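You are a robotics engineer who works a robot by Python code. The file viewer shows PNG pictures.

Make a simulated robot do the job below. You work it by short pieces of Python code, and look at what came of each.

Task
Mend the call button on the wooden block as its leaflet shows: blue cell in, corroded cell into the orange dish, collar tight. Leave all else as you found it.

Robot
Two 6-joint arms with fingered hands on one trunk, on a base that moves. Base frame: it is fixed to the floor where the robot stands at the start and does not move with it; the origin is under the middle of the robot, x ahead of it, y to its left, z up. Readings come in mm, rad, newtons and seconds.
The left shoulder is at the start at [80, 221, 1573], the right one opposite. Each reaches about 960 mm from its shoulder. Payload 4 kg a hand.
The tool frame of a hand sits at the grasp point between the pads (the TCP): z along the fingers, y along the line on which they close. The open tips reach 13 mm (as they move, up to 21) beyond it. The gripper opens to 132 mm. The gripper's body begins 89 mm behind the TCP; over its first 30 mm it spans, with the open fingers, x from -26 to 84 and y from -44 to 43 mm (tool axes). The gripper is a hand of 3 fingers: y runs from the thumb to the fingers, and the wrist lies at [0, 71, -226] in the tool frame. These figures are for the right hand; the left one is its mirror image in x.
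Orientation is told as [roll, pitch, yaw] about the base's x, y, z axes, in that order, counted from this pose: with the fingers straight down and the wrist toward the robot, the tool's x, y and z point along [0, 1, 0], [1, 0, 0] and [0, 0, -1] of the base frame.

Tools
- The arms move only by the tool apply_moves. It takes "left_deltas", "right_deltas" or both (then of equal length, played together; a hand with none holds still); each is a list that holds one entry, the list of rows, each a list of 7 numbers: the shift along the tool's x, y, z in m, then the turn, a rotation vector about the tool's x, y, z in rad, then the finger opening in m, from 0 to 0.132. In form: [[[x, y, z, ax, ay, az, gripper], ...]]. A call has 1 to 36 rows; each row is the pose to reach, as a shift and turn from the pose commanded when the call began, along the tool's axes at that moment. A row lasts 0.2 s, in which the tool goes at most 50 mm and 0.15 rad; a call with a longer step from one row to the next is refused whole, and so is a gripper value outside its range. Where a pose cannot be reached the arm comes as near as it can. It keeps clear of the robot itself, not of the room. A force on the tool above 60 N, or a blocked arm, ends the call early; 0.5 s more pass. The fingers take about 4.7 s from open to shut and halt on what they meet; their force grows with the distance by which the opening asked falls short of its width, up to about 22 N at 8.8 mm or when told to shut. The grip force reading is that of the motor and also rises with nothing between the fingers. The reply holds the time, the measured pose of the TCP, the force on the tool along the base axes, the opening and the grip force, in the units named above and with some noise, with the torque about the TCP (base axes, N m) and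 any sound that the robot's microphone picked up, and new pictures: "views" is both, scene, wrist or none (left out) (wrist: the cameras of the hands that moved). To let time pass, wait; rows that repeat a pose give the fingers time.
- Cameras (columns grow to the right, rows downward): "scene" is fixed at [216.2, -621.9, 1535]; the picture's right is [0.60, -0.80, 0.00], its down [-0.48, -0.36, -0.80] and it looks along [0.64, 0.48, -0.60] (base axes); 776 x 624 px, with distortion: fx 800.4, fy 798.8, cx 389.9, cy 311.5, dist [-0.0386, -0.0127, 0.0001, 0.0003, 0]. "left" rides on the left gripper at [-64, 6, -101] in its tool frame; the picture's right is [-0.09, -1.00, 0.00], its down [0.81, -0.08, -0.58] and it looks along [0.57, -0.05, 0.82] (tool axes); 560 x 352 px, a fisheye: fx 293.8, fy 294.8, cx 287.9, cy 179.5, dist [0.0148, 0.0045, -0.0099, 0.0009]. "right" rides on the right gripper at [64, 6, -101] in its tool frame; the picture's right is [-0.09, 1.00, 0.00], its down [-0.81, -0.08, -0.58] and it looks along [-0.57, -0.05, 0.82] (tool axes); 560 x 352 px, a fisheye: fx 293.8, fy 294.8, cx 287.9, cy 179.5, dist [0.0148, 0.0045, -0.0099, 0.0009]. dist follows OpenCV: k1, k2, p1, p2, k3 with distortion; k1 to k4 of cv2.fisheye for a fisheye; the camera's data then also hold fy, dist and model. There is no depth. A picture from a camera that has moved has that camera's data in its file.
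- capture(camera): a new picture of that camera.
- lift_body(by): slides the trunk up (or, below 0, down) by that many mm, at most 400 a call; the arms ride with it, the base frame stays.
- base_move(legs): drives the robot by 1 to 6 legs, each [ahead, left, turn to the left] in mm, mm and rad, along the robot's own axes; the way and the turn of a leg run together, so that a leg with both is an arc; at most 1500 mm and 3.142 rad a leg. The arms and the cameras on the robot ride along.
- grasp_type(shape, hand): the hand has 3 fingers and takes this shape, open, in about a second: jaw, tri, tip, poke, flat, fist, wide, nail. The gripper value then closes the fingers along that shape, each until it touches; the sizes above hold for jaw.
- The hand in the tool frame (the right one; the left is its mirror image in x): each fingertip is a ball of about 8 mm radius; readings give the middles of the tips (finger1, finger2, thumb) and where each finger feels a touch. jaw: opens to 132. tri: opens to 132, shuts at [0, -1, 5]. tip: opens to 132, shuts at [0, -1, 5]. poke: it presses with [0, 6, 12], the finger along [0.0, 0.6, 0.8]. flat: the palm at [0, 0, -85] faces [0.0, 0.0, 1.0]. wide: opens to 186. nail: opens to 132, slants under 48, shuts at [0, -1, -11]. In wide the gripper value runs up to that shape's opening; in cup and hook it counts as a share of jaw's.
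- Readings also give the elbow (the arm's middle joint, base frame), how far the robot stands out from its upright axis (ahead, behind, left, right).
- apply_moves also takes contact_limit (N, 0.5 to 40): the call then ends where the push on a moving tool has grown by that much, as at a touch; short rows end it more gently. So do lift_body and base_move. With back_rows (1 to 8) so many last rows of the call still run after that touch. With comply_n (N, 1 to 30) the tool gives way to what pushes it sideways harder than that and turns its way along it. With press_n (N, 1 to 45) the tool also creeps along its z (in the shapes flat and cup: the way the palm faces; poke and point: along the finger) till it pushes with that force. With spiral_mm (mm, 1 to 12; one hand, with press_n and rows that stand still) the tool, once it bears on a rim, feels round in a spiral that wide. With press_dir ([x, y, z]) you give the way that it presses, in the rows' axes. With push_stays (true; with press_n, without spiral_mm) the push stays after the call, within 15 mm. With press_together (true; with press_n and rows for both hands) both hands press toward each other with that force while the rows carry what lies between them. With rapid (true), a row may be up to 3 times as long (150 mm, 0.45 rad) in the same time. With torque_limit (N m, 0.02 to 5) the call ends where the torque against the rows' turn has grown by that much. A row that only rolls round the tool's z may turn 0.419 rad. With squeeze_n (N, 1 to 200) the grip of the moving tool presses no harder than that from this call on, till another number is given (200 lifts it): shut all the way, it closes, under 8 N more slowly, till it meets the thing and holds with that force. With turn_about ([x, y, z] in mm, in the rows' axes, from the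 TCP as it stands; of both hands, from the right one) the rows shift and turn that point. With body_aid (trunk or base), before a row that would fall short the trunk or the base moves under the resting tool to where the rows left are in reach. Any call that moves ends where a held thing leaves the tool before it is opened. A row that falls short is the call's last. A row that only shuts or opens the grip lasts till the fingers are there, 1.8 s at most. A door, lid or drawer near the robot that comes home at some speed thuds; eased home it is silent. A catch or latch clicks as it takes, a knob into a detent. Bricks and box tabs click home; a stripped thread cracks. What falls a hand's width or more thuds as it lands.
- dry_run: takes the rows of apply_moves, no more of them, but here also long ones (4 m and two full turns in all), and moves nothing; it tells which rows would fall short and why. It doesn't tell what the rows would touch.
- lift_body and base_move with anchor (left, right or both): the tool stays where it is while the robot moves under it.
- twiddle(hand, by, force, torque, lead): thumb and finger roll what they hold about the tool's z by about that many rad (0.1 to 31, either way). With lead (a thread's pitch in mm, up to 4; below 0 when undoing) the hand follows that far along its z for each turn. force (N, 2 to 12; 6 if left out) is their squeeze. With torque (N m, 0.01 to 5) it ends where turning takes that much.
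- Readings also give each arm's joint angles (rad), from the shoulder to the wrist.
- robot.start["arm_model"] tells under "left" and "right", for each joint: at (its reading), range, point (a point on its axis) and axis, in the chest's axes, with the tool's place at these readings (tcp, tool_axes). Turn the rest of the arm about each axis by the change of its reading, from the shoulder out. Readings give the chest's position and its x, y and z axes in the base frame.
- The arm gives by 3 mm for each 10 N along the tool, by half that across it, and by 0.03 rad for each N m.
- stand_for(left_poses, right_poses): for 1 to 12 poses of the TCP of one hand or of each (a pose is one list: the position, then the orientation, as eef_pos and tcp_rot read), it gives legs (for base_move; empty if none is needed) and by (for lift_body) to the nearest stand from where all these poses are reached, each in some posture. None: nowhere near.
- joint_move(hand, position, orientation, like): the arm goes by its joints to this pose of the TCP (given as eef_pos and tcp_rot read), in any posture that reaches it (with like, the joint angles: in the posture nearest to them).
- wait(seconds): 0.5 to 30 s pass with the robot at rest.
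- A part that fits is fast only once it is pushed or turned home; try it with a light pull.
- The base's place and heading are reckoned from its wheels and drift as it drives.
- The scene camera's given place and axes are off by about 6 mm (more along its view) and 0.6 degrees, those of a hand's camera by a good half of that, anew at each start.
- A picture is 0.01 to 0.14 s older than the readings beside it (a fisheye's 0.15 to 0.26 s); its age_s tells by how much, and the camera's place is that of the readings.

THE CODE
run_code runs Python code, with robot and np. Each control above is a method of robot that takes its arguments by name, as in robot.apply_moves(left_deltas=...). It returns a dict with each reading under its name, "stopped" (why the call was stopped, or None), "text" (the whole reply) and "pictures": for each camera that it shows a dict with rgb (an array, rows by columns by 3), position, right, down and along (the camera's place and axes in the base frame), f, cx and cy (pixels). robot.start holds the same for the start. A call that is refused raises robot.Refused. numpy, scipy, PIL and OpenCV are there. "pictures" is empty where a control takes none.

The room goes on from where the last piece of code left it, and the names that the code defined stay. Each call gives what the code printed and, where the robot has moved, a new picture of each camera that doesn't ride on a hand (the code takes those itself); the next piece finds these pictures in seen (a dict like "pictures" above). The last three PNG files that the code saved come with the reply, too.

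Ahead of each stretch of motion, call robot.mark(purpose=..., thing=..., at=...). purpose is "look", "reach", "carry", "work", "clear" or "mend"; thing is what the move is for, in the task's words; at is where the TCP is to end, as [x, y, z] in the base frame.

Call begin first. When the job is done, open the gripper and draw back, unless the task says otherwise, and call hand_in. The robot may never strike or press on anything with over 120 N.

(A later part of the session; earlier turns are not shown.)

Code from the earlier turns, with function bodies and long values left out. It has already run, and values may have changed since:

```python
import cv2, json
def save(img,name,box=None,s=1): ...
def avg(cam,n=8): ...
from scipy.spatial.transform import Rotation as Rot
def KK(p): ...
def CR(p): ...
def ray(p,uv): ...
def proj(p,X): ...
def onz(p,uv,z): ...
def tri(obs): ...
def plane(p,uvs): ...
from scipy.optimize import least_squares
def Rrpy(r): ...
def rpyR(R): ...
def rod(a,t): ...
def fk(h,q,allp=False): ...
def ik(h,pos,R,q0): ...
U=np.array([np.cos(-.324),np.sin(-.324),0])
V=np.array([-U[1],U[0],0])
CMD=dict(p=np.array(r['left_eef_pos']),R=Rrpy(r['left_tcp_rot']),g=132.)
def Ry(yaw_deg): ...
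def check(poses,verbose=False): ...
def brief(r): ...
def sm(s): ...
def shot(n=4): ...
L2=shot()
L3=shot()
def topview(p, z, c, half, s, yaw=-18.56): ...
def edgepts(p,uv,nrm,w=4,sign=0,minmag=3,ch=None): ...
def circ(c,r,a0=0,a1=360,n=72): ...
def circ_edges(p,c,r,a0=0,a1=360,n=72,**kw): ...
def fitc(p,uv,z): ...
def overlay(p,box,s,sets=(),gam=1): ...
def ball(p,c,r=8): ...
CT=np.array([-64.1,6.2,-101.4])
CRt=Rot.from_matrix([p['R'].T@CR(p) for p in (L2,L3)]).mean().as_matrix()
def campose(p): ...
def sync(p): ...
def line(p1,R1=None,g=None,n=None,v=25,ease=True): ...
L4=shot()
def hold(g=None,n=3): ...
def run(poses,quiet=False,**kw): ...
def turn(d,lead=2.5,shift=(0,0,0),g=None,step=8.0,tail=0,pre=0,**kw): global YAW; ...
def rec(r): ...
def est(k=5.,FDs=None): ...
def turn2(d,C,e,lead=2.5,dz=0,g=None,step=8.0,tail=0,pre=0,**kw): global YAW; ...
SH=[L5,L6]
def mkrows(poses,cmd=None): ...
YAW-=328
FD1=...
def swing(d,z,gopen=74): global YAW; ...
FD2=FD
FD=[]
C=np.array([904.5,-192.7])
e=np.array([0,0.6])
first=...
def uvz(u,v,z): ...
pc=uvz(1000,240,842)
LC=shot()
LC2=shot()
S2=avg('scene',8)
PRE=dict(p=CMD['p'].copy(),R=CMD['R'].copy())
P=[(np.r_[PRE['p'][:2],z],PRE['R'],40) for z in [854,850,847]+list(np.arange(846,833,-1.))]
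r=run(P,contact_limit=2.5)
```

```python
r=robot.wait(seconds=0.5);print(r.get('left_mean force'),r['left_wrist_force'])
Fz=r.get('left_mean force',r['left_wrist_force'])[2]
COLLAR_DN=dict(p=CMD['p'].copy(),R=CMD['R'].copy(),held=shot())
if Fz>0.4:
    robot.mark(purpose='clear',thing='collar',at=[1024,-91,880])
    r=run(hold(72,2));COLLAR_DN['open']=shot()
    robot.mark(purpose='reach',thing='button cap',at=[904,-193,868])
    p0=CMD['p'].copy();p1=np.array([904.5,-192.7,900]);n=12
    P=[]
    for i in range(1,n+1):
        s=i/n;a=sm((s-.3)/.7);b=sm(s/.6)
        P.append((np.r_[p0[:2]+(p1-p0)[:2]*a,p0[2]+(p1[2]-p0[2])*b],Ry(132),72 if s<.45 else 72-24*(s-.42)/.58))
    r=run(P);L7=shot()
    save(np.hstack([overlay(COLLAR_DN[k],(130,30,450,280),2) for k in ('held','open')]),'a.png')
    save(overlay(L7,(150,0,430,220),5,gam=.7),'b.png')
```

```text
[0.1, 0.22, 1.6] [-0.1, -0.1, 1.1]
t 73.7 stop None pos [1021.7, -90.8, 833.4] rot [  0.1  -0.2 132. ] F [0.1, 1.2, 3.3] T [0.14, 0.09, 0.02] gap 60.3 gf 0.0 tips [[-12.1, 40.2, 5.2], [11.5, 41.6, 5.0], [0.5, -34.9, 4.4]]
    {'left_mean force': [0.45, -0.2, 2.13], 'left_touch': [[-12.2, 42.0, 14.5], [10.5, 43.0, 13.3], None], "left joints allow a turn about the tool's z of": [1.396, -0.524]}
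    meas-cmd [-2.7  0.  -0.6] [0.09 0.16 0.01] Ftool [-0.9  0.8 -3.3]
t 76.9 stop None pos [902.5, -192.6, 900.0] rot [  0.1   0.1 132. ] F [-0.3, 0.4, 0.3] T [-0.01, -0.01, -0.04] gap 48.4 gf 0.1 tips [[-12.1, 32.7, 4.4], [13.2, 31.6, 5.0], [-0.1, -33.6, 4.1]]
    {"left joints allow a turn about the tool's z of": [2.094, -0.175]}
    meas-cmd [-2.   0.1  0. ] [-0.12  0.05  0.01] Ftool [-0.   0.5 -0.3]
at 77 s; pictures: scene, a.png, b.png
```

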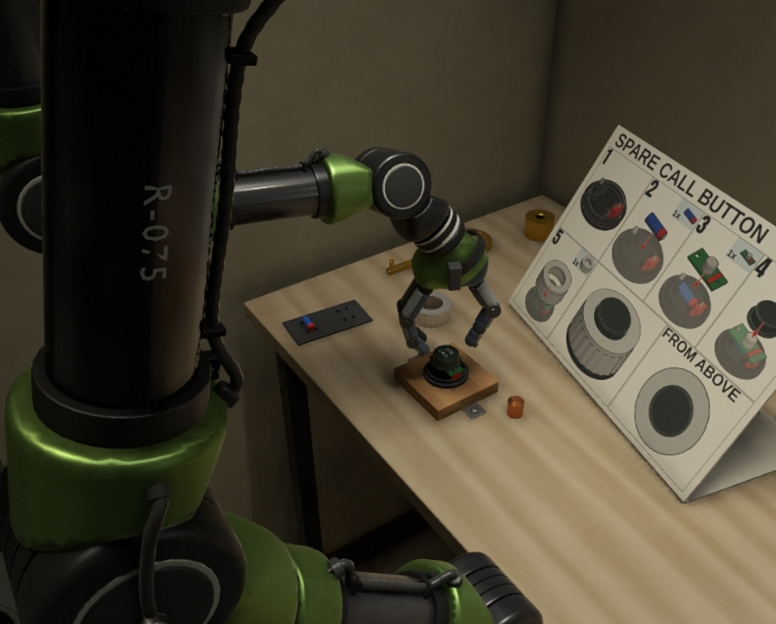

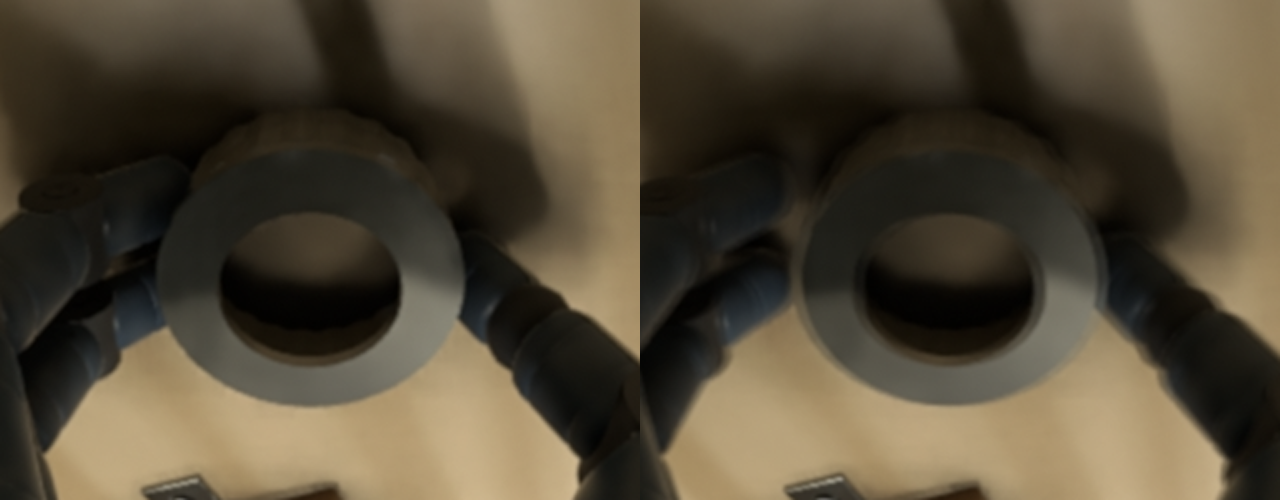

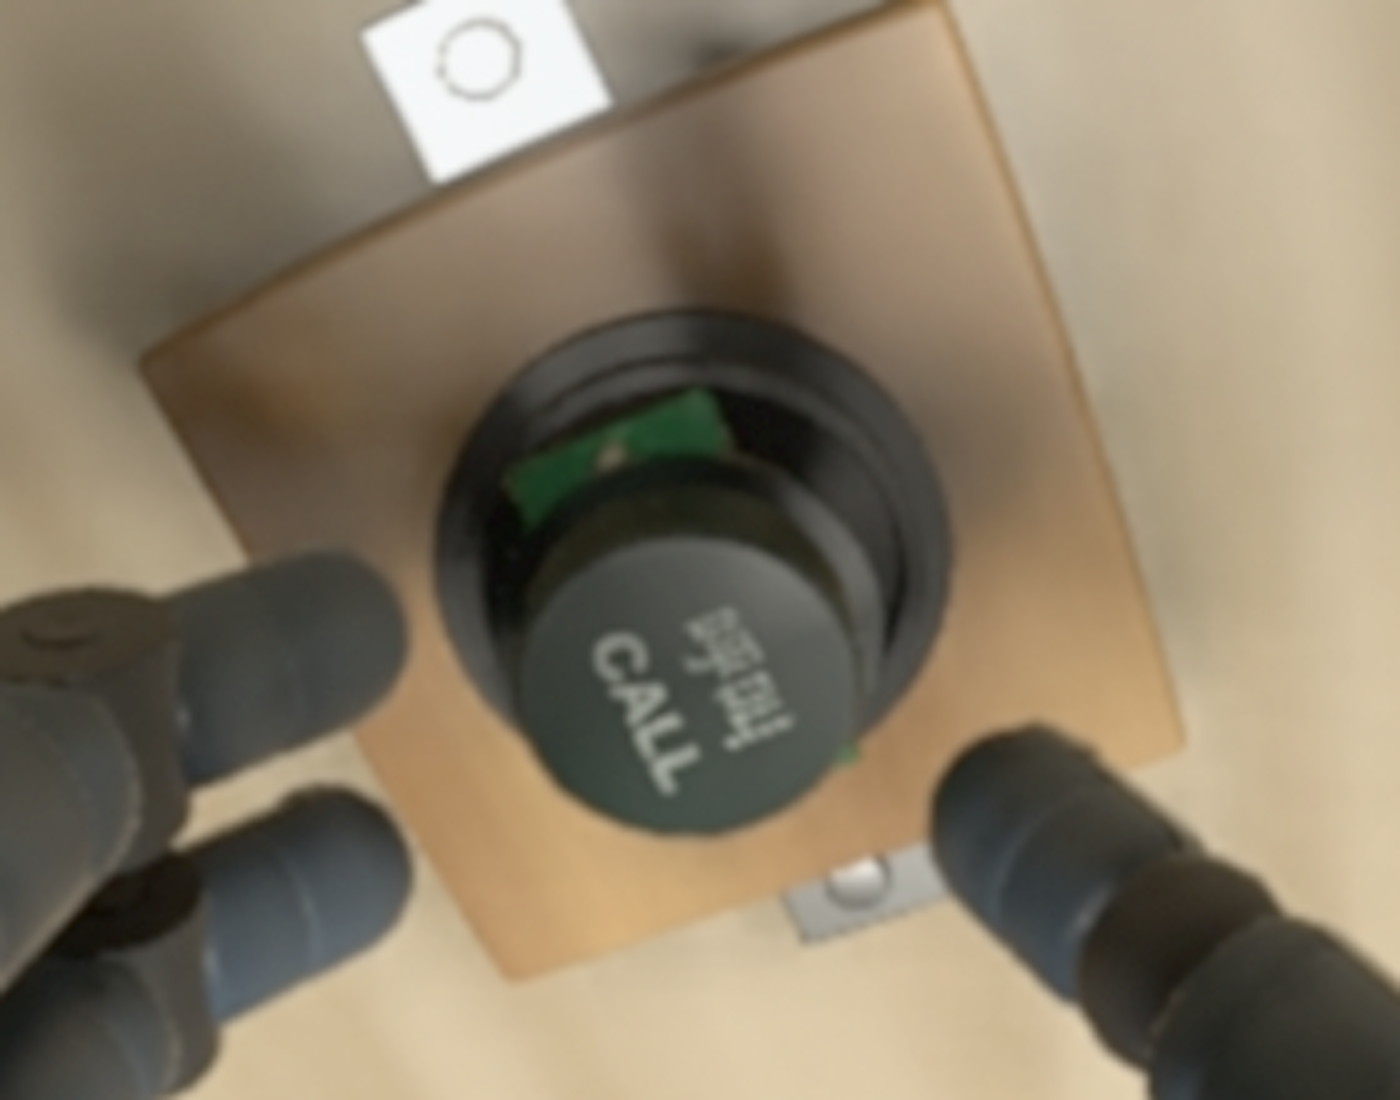

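```python
def lin(p):
    if 'lin' not in p: p['lin']=255*(p['rgb']/255.)**2.2
    return dict(p,rgb=p['lin'])
# commanded chain poses (+ give under load)
for p in (L2,L3):
    if 'fixed' not in p: p['cp']=p['cp']+[1.474,1.578,0.174];p['cR']=Rot.from_rotvec(np.radians([.098,-.118,.208])).as_matrix()@p['cR'];p['fixed']=1
IM=[L2,L3,L4]+SH+[LC2,L7]
for p in IM:
    p['F']=np.zeros(3)
    for q,R,F,y in FD1+FD2+FD:
        if np.allclose(q,p['cp']) and np.allclose(R,p['cR']) and abs(p['tips'][2,1])<36: p['F']=F
def camat(p,cal,dp=np.zeros(6)):
    R=Rot.from_rotvec(dp[3:]).as_matrix()@p['cR'];t=p['cp']+dp[:3]+p.get('F',np.zeros(3))*[.15,.15,.3]
    Rc=R@Rot.from_rotvec(cal[3:6]).as_matrix()@CRt
    return dict(p,position=t+R@(CT+cal[:3]),right=Rc[:,0],down=Rc[:,1],along=Rc[:,2])
def blockedges(q,B,w):
    out=[]
    for k in range(4):
        a=B[3]+k*np.pi/2;n=np.array([np.cos(a),np.sin(a),0]);t=np.array([-n[1],n[0],0])
        if (q['position']-B[:3])@n>46: continue
        X=B[:3]+n*B[4]+np.linspace(-46,46,32)[:,None]*t
        uv=proj(q,X);tg=proj(q,X+t)-uv;nr=proj(q,X+n)-uv;tg/=np.linalg.norm(tg,axis=1)[:,None];nr-=tg*(nr*tg).sum(1)[:,None];nr/=np.linalg.norm(nr,axis=1)[:,None]
        for a_,n_ in zip(uv,nr):
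            e=edgepts(lin(q),[a_],[n_],w=w,ch=[0,.4,.6],minmag=1.0)
            if len(e):
                i_=np.clip(np.round(e[0]-4*n_).astype(int),0,[559,351]);o_=np.clip(np.round(e[0]+4*n_).astype(int),0,[559,351])
                ci=q['rgb'][i_[1],i_[0]].astype(float);co=q['rgb'][o_[1],o_[0]].astype(float)
                if ci[0]>1.22*ci[1] and ci[0]>45 and co[0]<1.25*co[1] and co[0]>1.2*co[2] and co[0]>70: out.append((k,*e[0]))
    return np.array(out)
cal=np.zeros(6);B=np.array([904.5,-192.7,833,-0.324,50.]);DP=np.zeros((len(IM),6))
for p in IM: lin(p)
for w in [9,4,3]:
    OB=[blockedges(camat(p,cal,d),B,w) for p,d in zip(IM,DP)]
    DC=[ray(p,o[:,1:])@CR(p) for p,o in zip(IM,OB)]
    def f(x):
        cal=x[:6];B=x[6:11];DP=x[11:].reshape(-1,6);res=[cal[:3]/3,cal[3:]/.006,(DP[:,:3]/.35).ravel(),(DP[:,3:]/.002).ravel()]
        for p,d,o,dc in zip(IM,DP,OB,DC):
            q=camat(p,cal,d);D=dc@np.stack([q['right'],q['down'],q['along']]);X=q['position']+D*((B[2]-q['position'][2])/D[:,2])[:,None]
            a=B[3]+o[:,0]*np.pi/2;e=((X[:,0]-B[0])*np.cos(a)+(X[:,1]-B[1])*np.sin(a)-B[4])/.4
            res.append(np.sign(e)*np.sqrt(np.log1p(e*e)))
        return np.concatenate(res)
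    s=least_squares(f,np.r_[cal,B,DP.ravel()],x_scale='jac',max_nfev=15)
    cal=s.x[:6];B=s.x[6:11];DP=s.x[11:].reshape(-1,6)
    print([len(o) for o in OB],s.cost,cal[:3],np.degrees(cal[3:]),B,np.degrees(B[3]))
print(np.sqrt(np.diag(np.linalg.inv(s.jac.T@s.jac)))[:11])
print(np.c_[DP[:,:3],np.degrees(DP[:,3:])].round(2))
save(np.vstack([np.hstack([overlay(IM[i],(100,0,470,330),1,[OB[i][:,1:]]) for i in row]) for row in [[0,1,2,5],[6,7,len(IM)-2,len(IM)-1]]]),'a.png')
```

```text
[41, 87, 48, 43, 29, 31, 51, 40, 41, 32, 27, 36, 33, 25, 33, 56, 41, 66] 256.6202417418607 [ 0.427 -1.463  1.211] [-0.085 -0.091 -0.133] [ 904.577 -193.338  834.605   -0.335   50.584] -19.202303074945274
[41, 88, 48, 43, 31, 33, 48, 40, 42, 34, 29, 36, 33, 25, 32, 56, 41, 63] 256.35012712401453 [ 0.439 -1.489  0.976] [-0.116 -0.074 -0.14 ] [ 904.51  -193.308  835.013   -0.334   50.529] -19.16131955035075
[41, 88, 48, 42, 32, 32, 49, 39, 42, 27, 23, 36, 33, 24, 32, 55, 42, 63] 225.65050429838197 [ 0.377 -1.579  1.065] [-0.134 -0.058 -0.144] [ 904.559 -193.33   834.957   -0.334   50.523] -19.157037263918824
[0.373 0.317 2.255 0.002 0.002 0.003 0.129 0.117 2.246 0.003 0.207]
[[-0.29  0.04 -0.2   0.04  0.08 -0.05]
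 [-0.18  0.11  0.18  0.02  0.09  0.47]
 [-0.47  0.04  0.97 -0.04  0.04  0.13]
 [ 0.   -0.2   0.11 -0.07  0.02  0.1 ]
 [ 0.45 -0.47  0.14 -0.03 -0.04 -0.15]
 [ 0.18 -0.33 -0.46 -0.02  0.   -0.17]
 [-0.06  0.45  0.41  0.01  0.04 -0.19]
 [ 0.26 -0.01 -0.13 -0.01 -0.03 -0.01]
 [-0.59  0.02  0.35 -0.03  0.14  0.31]
 [ 0.27  0.53 -0.39  0.06 -0.05 -0.1 ]
 [ 0.02 -0.2   0.29 -0.01 -0.   -0.1 ]
 [ 0.34  0.03  0.    0.03 -0.03 -0.19]
 [-0.04  0.12 -0.46  0.03  0.02 -0.14]
 [ 0.04 -0.6   0.38 -0.04 -0.02  0.02]
 [ 0.07 -0.03  0.18 -0.01  0.01  0.07]
 [-0.21  0.19 -0.52  0.01  0.01 -0.04]
 [ 0.11 -0.   -0.2  -0.04 -0.01 -0.04]
 [ 0.09  0.3  -0.65  0.06 -0.06  0.07]]
at 77 s; pictures: a.png
```

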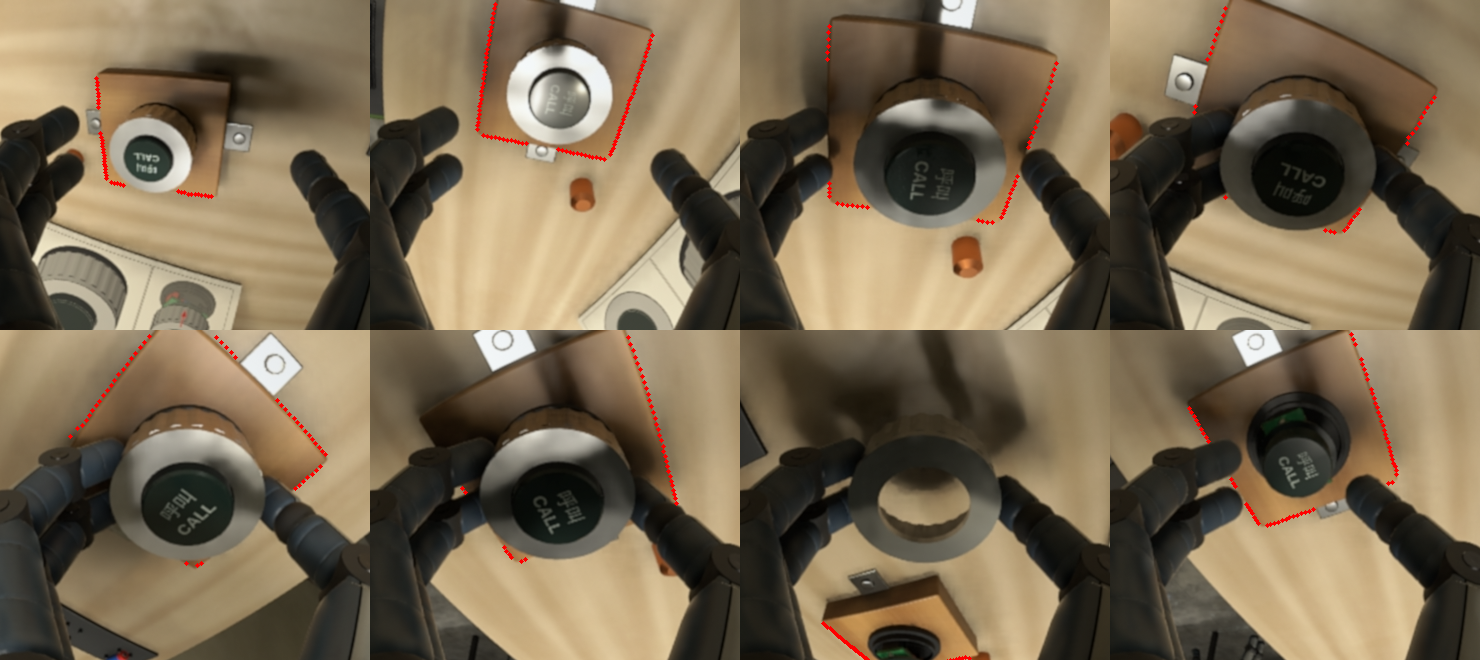

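```python
def cam(p,dp=np.zeros(6)): lin(p);return camat(p,cal,dp)
q2=cam(LC2,DP[-2]);q7=cam(L7,DP[-1])
BU=np.array([np.cos(B[3]),np.sin(B[3]),0]);BV=np.array([-BU[1],BU[0],0]);B0=np.array([B[0],B[1],0])
def bl(X): X=np.array(X)-B0;return np.stack([X@BU,X@BV,X[...,2]],-1)
def wb(u,v,z): return B0+BU*u+BV*v+[0,0,z]
def sideview(p,v,s=10,gam=.6,ur=(-55,55),zr=(812,880)):
    u=np.arange(*ur,1/s);z=np.arange(zr[1],zr[0],-1/s)
    X=B0+BV*v+u[None,:,None]*BU+z[:,None,None]*np.array([0,0,1.])
    uv=proj(p,X.reshape(-1,3)).reshape(len(z),len(u),2).astype(np.float32)
    im=cv2.remap((255*(p['rgb']/255.)**gam).astype(np.uint8),uv[...,0],uv[...,1],cv2.INTER_CUBIC)
    for zz in range(815,zr[1],5):
        y=int((zr[1]-zz)*s);cv2.line(im,(0,y),(25,y),(255,0,0),1);cv2.putText(im,str(zz),(27,y+4),0,.4,(255,255,255))
    return im
save(sideview(q2,50),'a.png')
save(overlay(q2,(215,280,315,352),10,gam=.5),'b.png')
# cap top
def fit3(p,uv):
    for z in [866,868,870,872,874,876]:
        x,res=fitc(p,uv,z);print('   ',z,bl([x[0],x[1],z])[:2],round(x[2],2),round(res,2))
x,_=fitc(q7,[(150+520/5,690/5),(150+690/5,535/5),(150+858/5,690/5),(150+690/5,836/5)],872)
e=circ_edges(lin(q7),[x[0],x[1],872],x[2],w=2.5,minmag=.5);fit3(q7,e)
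x,_=fitc(q7,[(150+435/5,560/5),(150+690/5,308/5),(150+952/5,550/5),(150+490/5,700/5)],836)
e2=circ_edges(lin(q7),[x[0],x[1],836],x[2],-20,100,w=2.5,minmag=.5,sign=1)
for z in [834,836,838,840]: x,res=fitc(q7,e2,z);print(z,bl([x[0],x[1],z]),x[2],np.hypot(*bl(onz(q7,e2,z))[:,:2].T).mean())
for z in [848,850,852,854]: print(bl(onz(q7,[(150+503/5,470/5),(150+706/5,388/5),(150+862/5,760/5),(150+612/5,458/5)],z)).round(1).tolist())
save(overlay(q7,(220,40,360,180),7,[e,e2],gam=.6),'c.png')
```

```text
866 [-1.98  -3.629] 17.29 0.09
    868 [-1.558 -2.696] 17.03 0.09
    870 [-1.136 -1.762] 16.78 0.09
    872 [-0.713 -0.829] 16.52 0.09
    874 [-0.291  0.105] 16.26 0.09
    876 [0.132 1.039] 16.0 0.09
834 [ -0.469  -1.459 834.   ] 31.054574316753527 29.86149974986109
836 [ -0.146  -0.732 836.   ] 30.67981401524635 30.117306308610164
838 [  0.177  -0.004 838.   ] 30.3050558192743 30.379893796723067
840 [  0.5     0.723 840.   ] 29.930299751550663 30.649164300058626
[[-12.7, 21.0, 848.0], [10.9, 20.6, 848.0], [10.4, -28.1, 848.0], [-1.4, 17.4, 848.0]]
[[-12.2, 21.5, 850.0], [11.1, 21.1, 850.0], [10.6, -26.9, 850.0], [-1.0, 18.0, 850.0]]
[[-11.7, 22.0, 852.0], [11.3, 21.6, 852.0], [10.8, -25.8, 852.0], [-0.7, 18.5, 852.0]]
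[[-11.2, 22.5, 854.0], [11.5, 22.1, 854.0], [11.0, -24.6, 854.0], [-0.3, 19.1, 854.0]]
at 77 s; pictures: a.png, b.png, c.png
```

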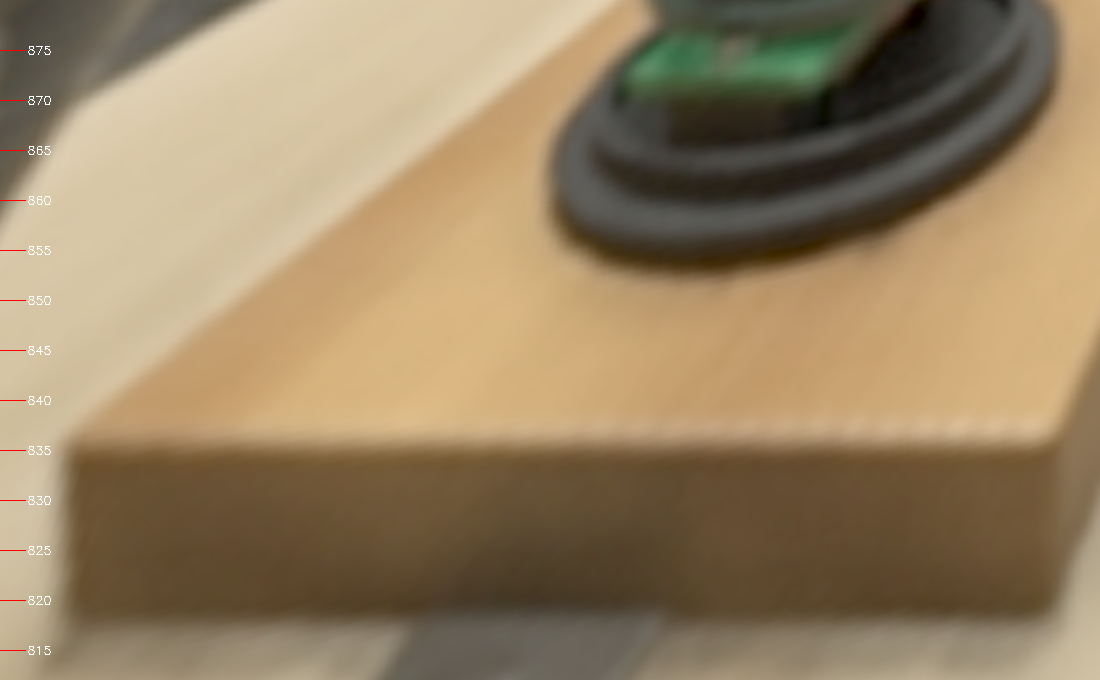

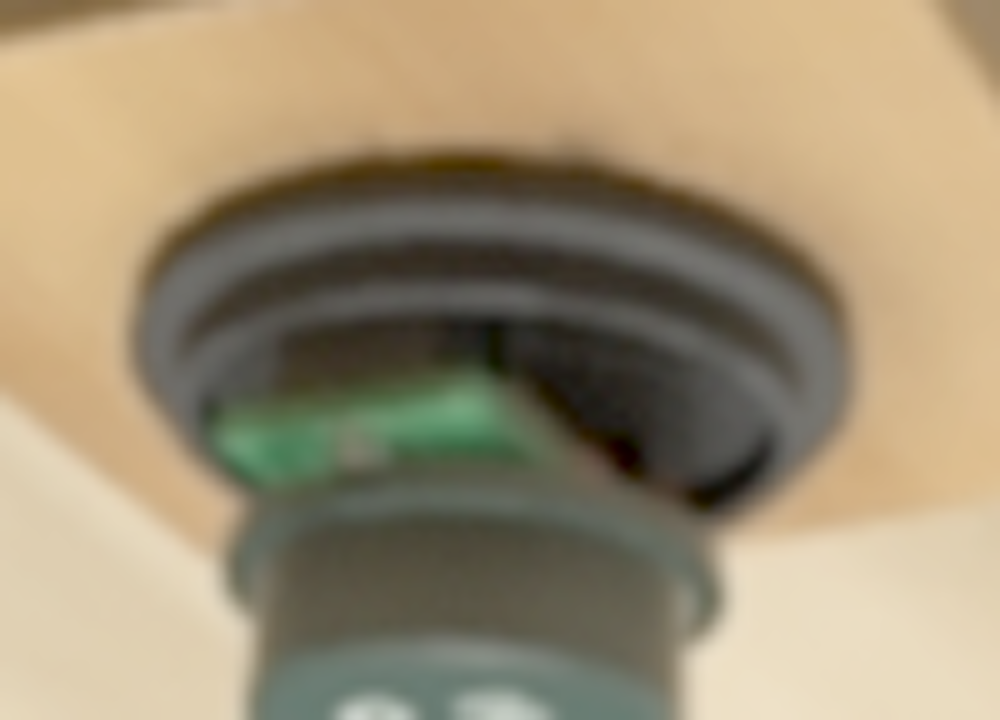

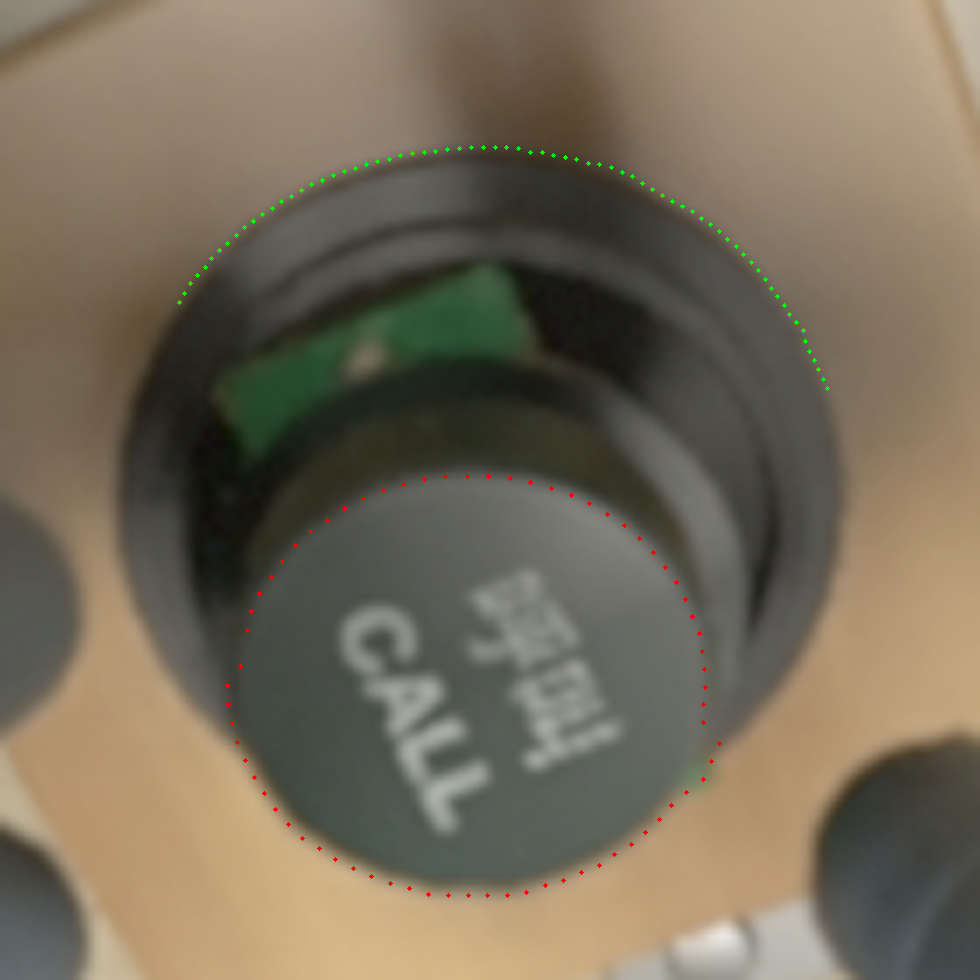

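```python
cal[2]-=2;B[2]+=2
AX=np.array([904.5,-192.9,0])
R=Ry(132);pcap=AX-1.3*R[:,1]+[0,0,875.5]
r=run(line(pcap,R,g=40,n=5))
L8=shot()
r=run(hold(12,5),squeeze_n=6)
L9=shot()
for p in (L8,L9):
    q=cam(p);e=circ_edges(q,AX+[0,0,875.5],16.3,w=4,minmag=.5);fit3(q,e);p['e']=e
save(np.hstack([overlay(p,(200,60,380,220),4,[p['e']],gam=.6) for p in (L8,L9)]),'a.png')
```

```text
t 78.3 stop None pos [903.0, -193.6, 875.8] rot [  0.1   0.1 132. ] F [0.0, 0.6, -0.1] T [-0.01, 0.01, 0.02] gap 39.7 gf 0.1 tips [[-11.8, 28.5, 4.9], [12.1, 27.7, 5.6], [-0.2, -29.2, 4.5]]
    {"left joints allow a turn about the tool's z of": [5.934, -0.175]}
    meas-cmd [-2.4  0.3  0.3] [-0.12  0.05  0.01] Ftool [-0.4  0.4  0.1]
t 79.8 stop None pos [902.6, -193.8, 875.9] rot [  0.1   0.1 132. ] F [0.5, 0.9, 0.3] T [0.01, 0.01, -0.01] gap 27.2 gf 5.7 tips [[-12.3, 22.1, 5.1], [12.2, 21.7, 5.0], [0.2, -21.9, 3.5]]
    {'left_mean force': [-0.19, -0.06, 0.56], 'left_touch': [[-8.9, 17.1, 7.4], [9.3, 16.6, 6.1], [-0.3, -15.0, 5.2]], "left joints allow a turn about the tool's z of": [5.934, -0.175]}
    meas-cmd [-2.8  0.1  0.4] [-0.12  0.05  0.01] Ftool [-1.   0.3 -0.3]
    866 [-1.866 -3.802] 17.35 0.15
    868 [-1.338 -2.7  ] 17.04 0.15
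    870 [-0.809 -1.599] 16.73 0.14
    872 [-0.281 -0.497] 16.42 0.14
    874 [0.248 0.604] 16.11 0.14
    876 [0.776 1.706] 15.8 0.14
    866 [-3.226 -5.364] 17.75 0.29
    868 [-2.674 -4.234] 17.44 0.28
    870 [-2.123 -3.103] 17.12 0.28
    872 [-1.571 -1.972] 16.8 0.28
    874 [-1.019 -0.841] 16.49 0.27
    876 [-0.468  0.29 ] 16.17 0.27
at 80 s; pictures: scene, a.png
```

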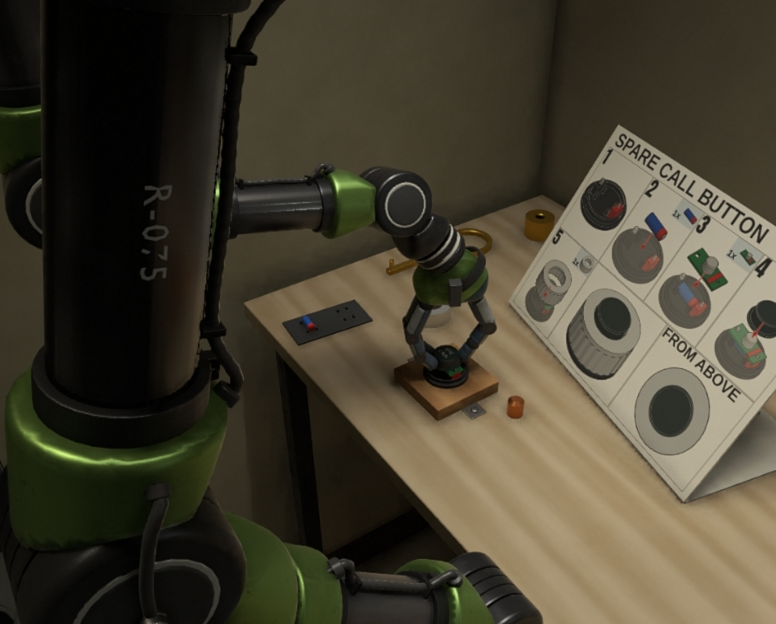

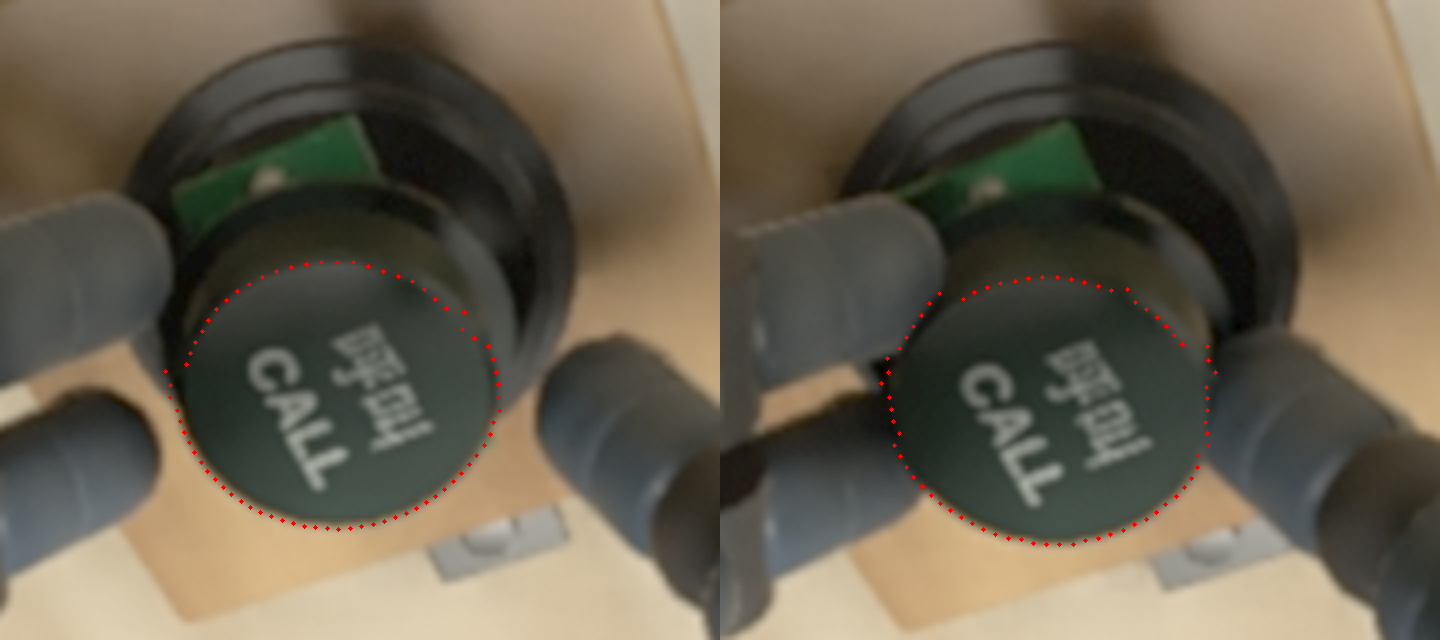

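```python
CAP_OFF=dict(p=CMD['p'].copy(),R=CMD['R'].copy(),img=L9)
pk=uvz(888,228,837)
robot.mark(purpose='carry',thing='button cap, to the table',at=pk.round().tolist())
r=run(line(CMD['p']+[0,0,24],n=6),contact_limit=4)
L10=shot();S3=avg('scene',6)
save(overlay(L10,(200,40,380,220),5,gam=.6),'a.png');save(S3['rgb'],'b.png',(390,300,510,420),7)
```

```text
t 81.5 stop None pos [902.4, -193.7, 899.8] rot [  0.1   0.1 132. ] F [-0.2, -0.1, 0.0] T [0.0, 0.02, -0.03] gap 27.2 gf 5.8 tips [[-12.3, 22.1, 5.1], [12.2, 21.7, 5.0], [0.2, -21.9, 3.5]]
    {'left_touch': [[-9.3, 15.5, 5.4], [9.7, 16.5, 5.2], [-0.1, -14.9, 5.5]], "left joints allow a turn about the tool's z of": [2.094, -0.175]}
    meas-cmd [-3.   0.2  0.3] [-0.12  0.05  0.01] Ftool [0.2 0.1 0. ]
at 82 s; pictures: scene, a.png, b.png
```

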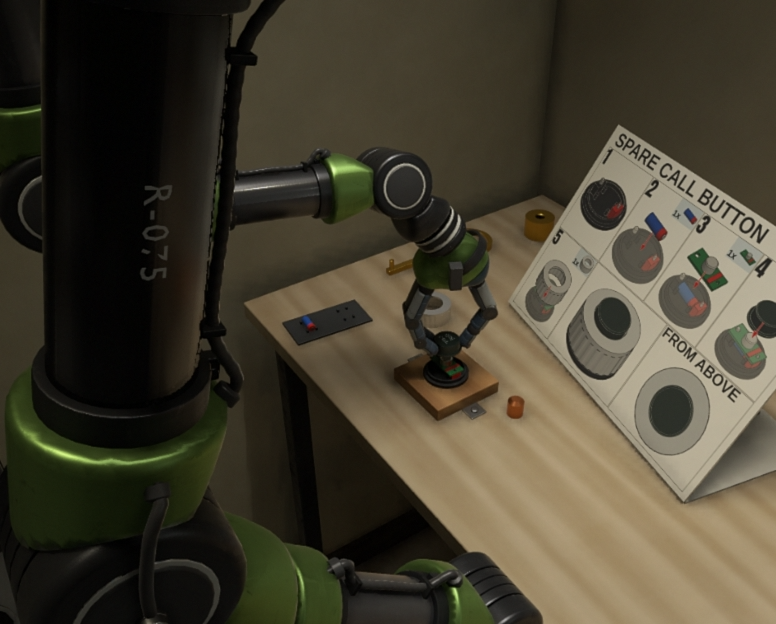

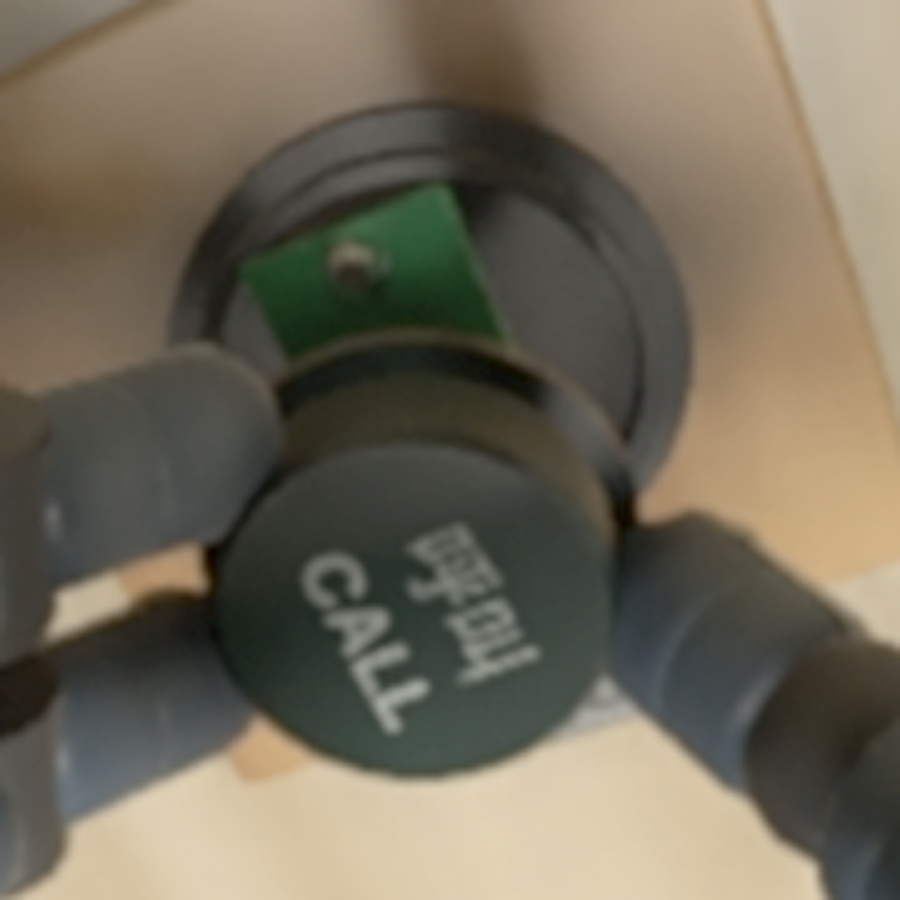

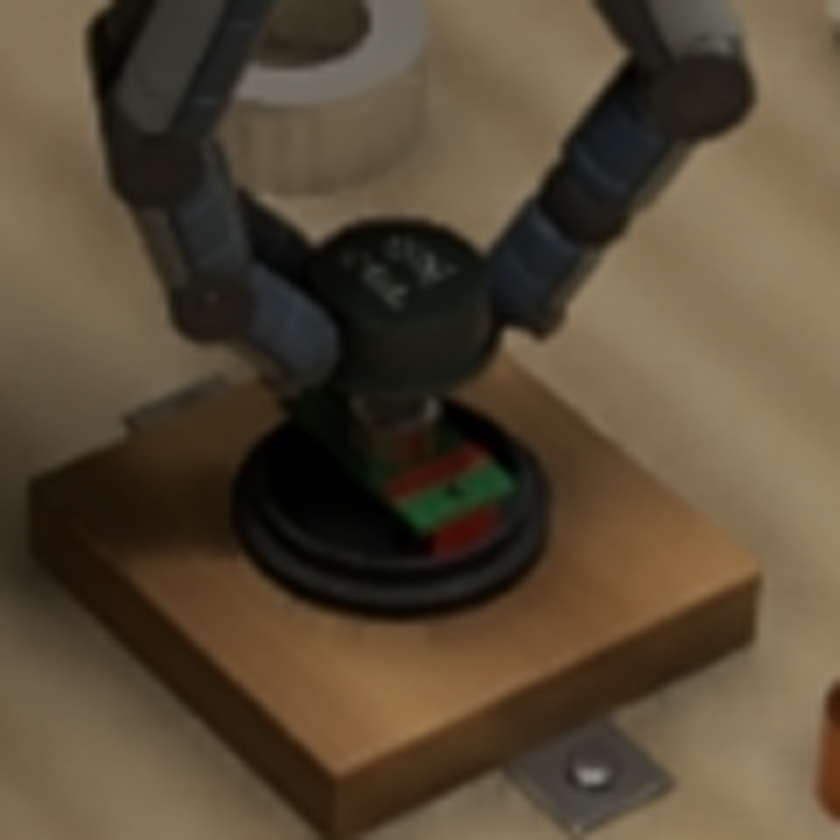

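```python
P=line(np.r_[pk[:2],CMD['p'][2]],v=25);n=len(P);z0=CMD['p'][2]
P=[(p-[0,0,(z0-848)*sm((i+1-n*.45)/(n*.55))],R,g) for i,(p,R,g) in enumerate(P)]
r=run(P)
PRE=dict(p=CMD['p'].copy(),R=CMD['R'].copy())
P=[(np.r_[PRE['p'][:2],z],PRE['R'],12) for z in [844,841,839,838,837,836.3,835.6,835.2,835.2,835.2]]
r=run(P,contact_limit=2.5)
L11=shot();S4=avg('scene',6)
save(L11['rgb'],'a.png',None,2);save(S4['rgb'],'b.png',(320,290,510,420),6)
```

```text
t 83.7 stop None pos [911.1, -66.5, 847.9] rot [  0.2   0.1 132. ] F [-0.1, 0.3, 0.0] T [0.03, -0.02, 0.0] gap 27.2 gf 5.7 tips [[-12.3, 22.1, 5.1], [12.2, 21.7, 5.0], [0.2, -21.9, 3.5]]
    {'left_touch': [[-8.1, 16.8, 6.0], [9.7, 17.3, 6.3], [0.2, -15.1, 5.3]], "left joints allow a turn about the tool's z of": [5.585, -0.524]}
    meas-cmd [-3.3  0.1 -0.1] [-0.24  0.09  0.01] Ftool [-0.1  0.3  0. ]
t 85.9 stop None pos [911.9, -66.9, 835.5] rot [  0.1   0.1 132. ] F [-1.1, -0.3, -0.1] T [-0.01, -0.04, 0.02] gap 26.9 gf 5.9 tips [[-12.4, 21.3, 4.8], [12.4, 21.8, 5.4], [0.2, -21.9, 3.5]]
    {'left_mean force': [-0.04, -0.02, -0.06], 'left_touch': [[-9.0, 16.4, 6.3], [9.2, 15.6, 5.4], [0.0, -17.1, 6.2]], "left joints allow a turn about the tool's z of": [5.585, -0.524]}
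    meas-cmd [-2.5 -0.3  0.3] [-0.16  0.01  0.01] Ftool [1.  0.5 0.1]
at 86 s; pictures: scene, a.png, b.png
```

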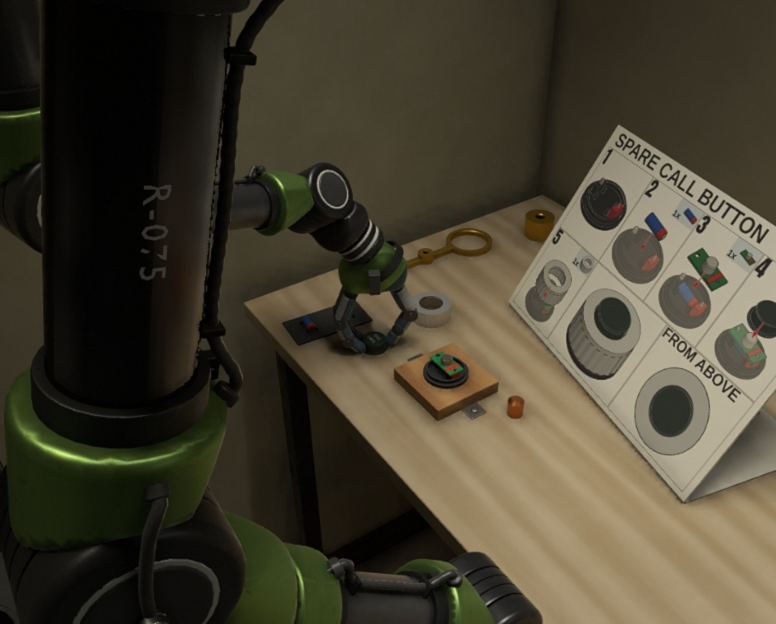

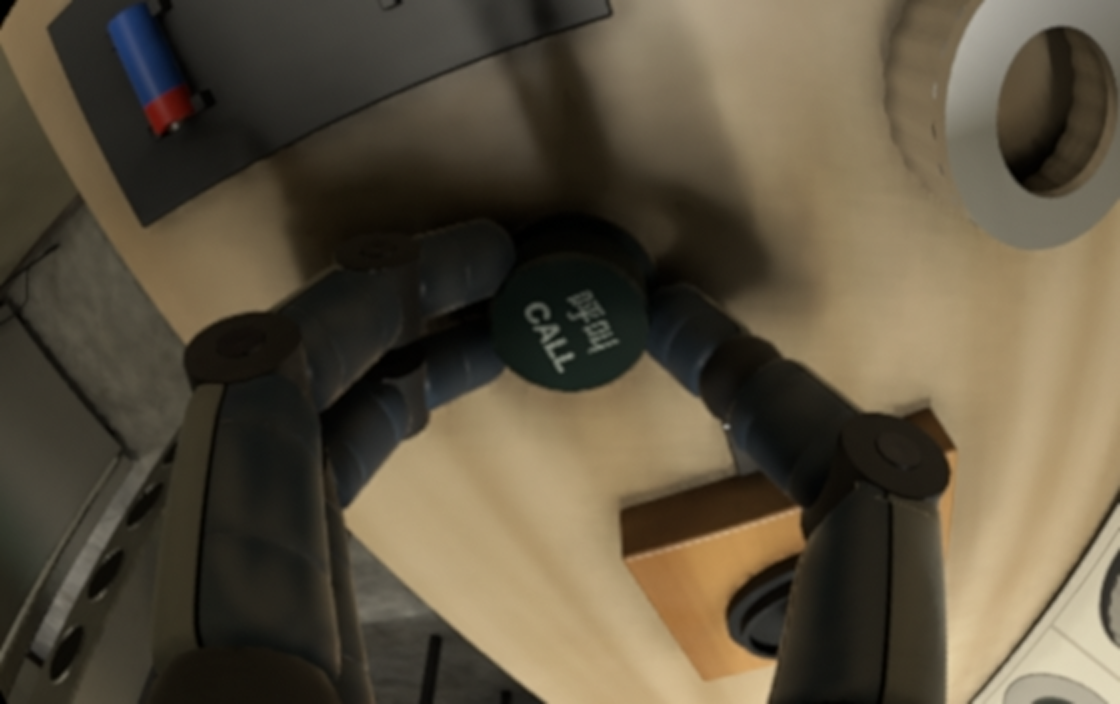

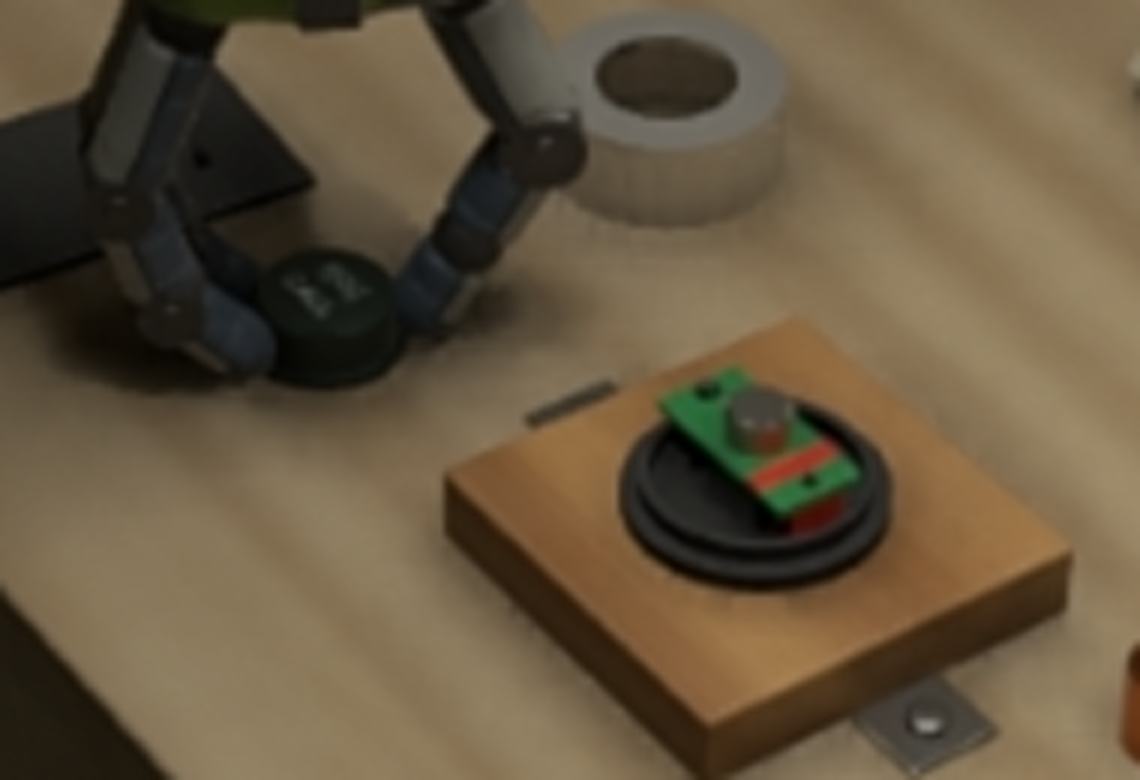

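```python
CMDp=CMD['p']-[0,0,.4]
robot.mark(purpose='clear',thing='button cap',at=(CMDp+[0,0,45]).round().tolist())
r=run([(CMDp,CMD['R'],12),(CMDp,CMD['R'],40),(CMDp,CMD['R'],40),(CMDp,CMD['R'],40)])
CAP_DN=dict(p=CMD['p'].copy(),R=CMD['R'].copy(),held=L11,open=shot())
def arc(p1,R1=None,g=None,n=12,up=.55,st=.3,gs=.4):
    p0=CMD['p'].copy();R0=CMD['R'];p1=np.array(p1,float);R1=R0 if R1 is None else R1;g=CMD['g'] if g is None else g
    rv=Rot.from_matrix(R1@R0.T).as_rotvec();P=[]
    for i in range(1,n+1):
        s=i/n;a=sm((s-st)/(1-st));b=sm(s/up)
        P.append((np.r_[p0[:2]+(p1-p0)[:2]*a,p0[2]+(p1[2]-p0[2])*b],Rot.from_rotvec(rv*a).as_matrix()@R0,CMD['g'] if s<gs else g))
    return P
robot.mark(purpose='reach',thing='green board',at=[904,-193,870])
r=run(arc(AX+[0,0,898],Ry(139),n=10))
r=robot.grasp_type(shape='tip',hand='left');LAST=r;brief(r);CMD['g']=132.
L12=shot()
save(L12['rgb'],'a.png',None,2);save(overlay(L12,(220,40,360,180),7,gam=.6),'b.png')
save(np.hstack([overlay(CAP_DN[k],(200,60,380,220),3,gam=.6) for k in ('held','open')]),'c.png')
```

```text
t 87.6 stop None pos [912.0, -67.0, 835.5] rot [  0.1   0.1 132. ] F [0.4, 0.2, 0.2] T [-0.02, 0.0, 0.01] gap 39.4 gf 0.1 tips [[-12.1, 26.9, 4.5], [12.6, 27.5, 5.1], [0.0, -29.5, 4.4]]
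    {'left_mean force': [0.01, -0.44, 0.89], "left joints allow a turn about the tool's z of": [5.585, -0.524]}
    meas-cmd [-2.4 -0.4  0.7] [-0.16  0.01  0.01] Ftool [-0.4 -0.1 -0.2]
t 90.1 stop None pos [902.8, -192.4, 898.1] rot [  0.1  -0.1 138.7] F [0.6, 0.0, -0.3] T [0.01, 0.02, -0.01] gap 39.4 gf 0.0 tips [[-11.3, 28.2, 4.8], [12.6, 27.5, 5.1], [-0.5, -29.0, 3.8]]
    {"left joints allow a turn about the tool's z of": [2.269, 0.0]}
    meas-cmd [-1.7  0.5  0.1] [-0.01  0.16 -0.34] Ftool [-0.4 -0.5  0.3]
t 91.0 stop None pos [902.9, -192.5, 898.2] rot [  0.1  -0.1 138.5] F [1.0, -0.2, -1.2] T [-0.01, 0.0, 0.01] gap 131.2 gf 0.1 tips [[-12.5, 71.9, 5.5], [11.6, 72.0, 6.3], [0.1, -72.2, 4.7]]
at 91 s; pictures: scene, a.png, b.png, c.png
```

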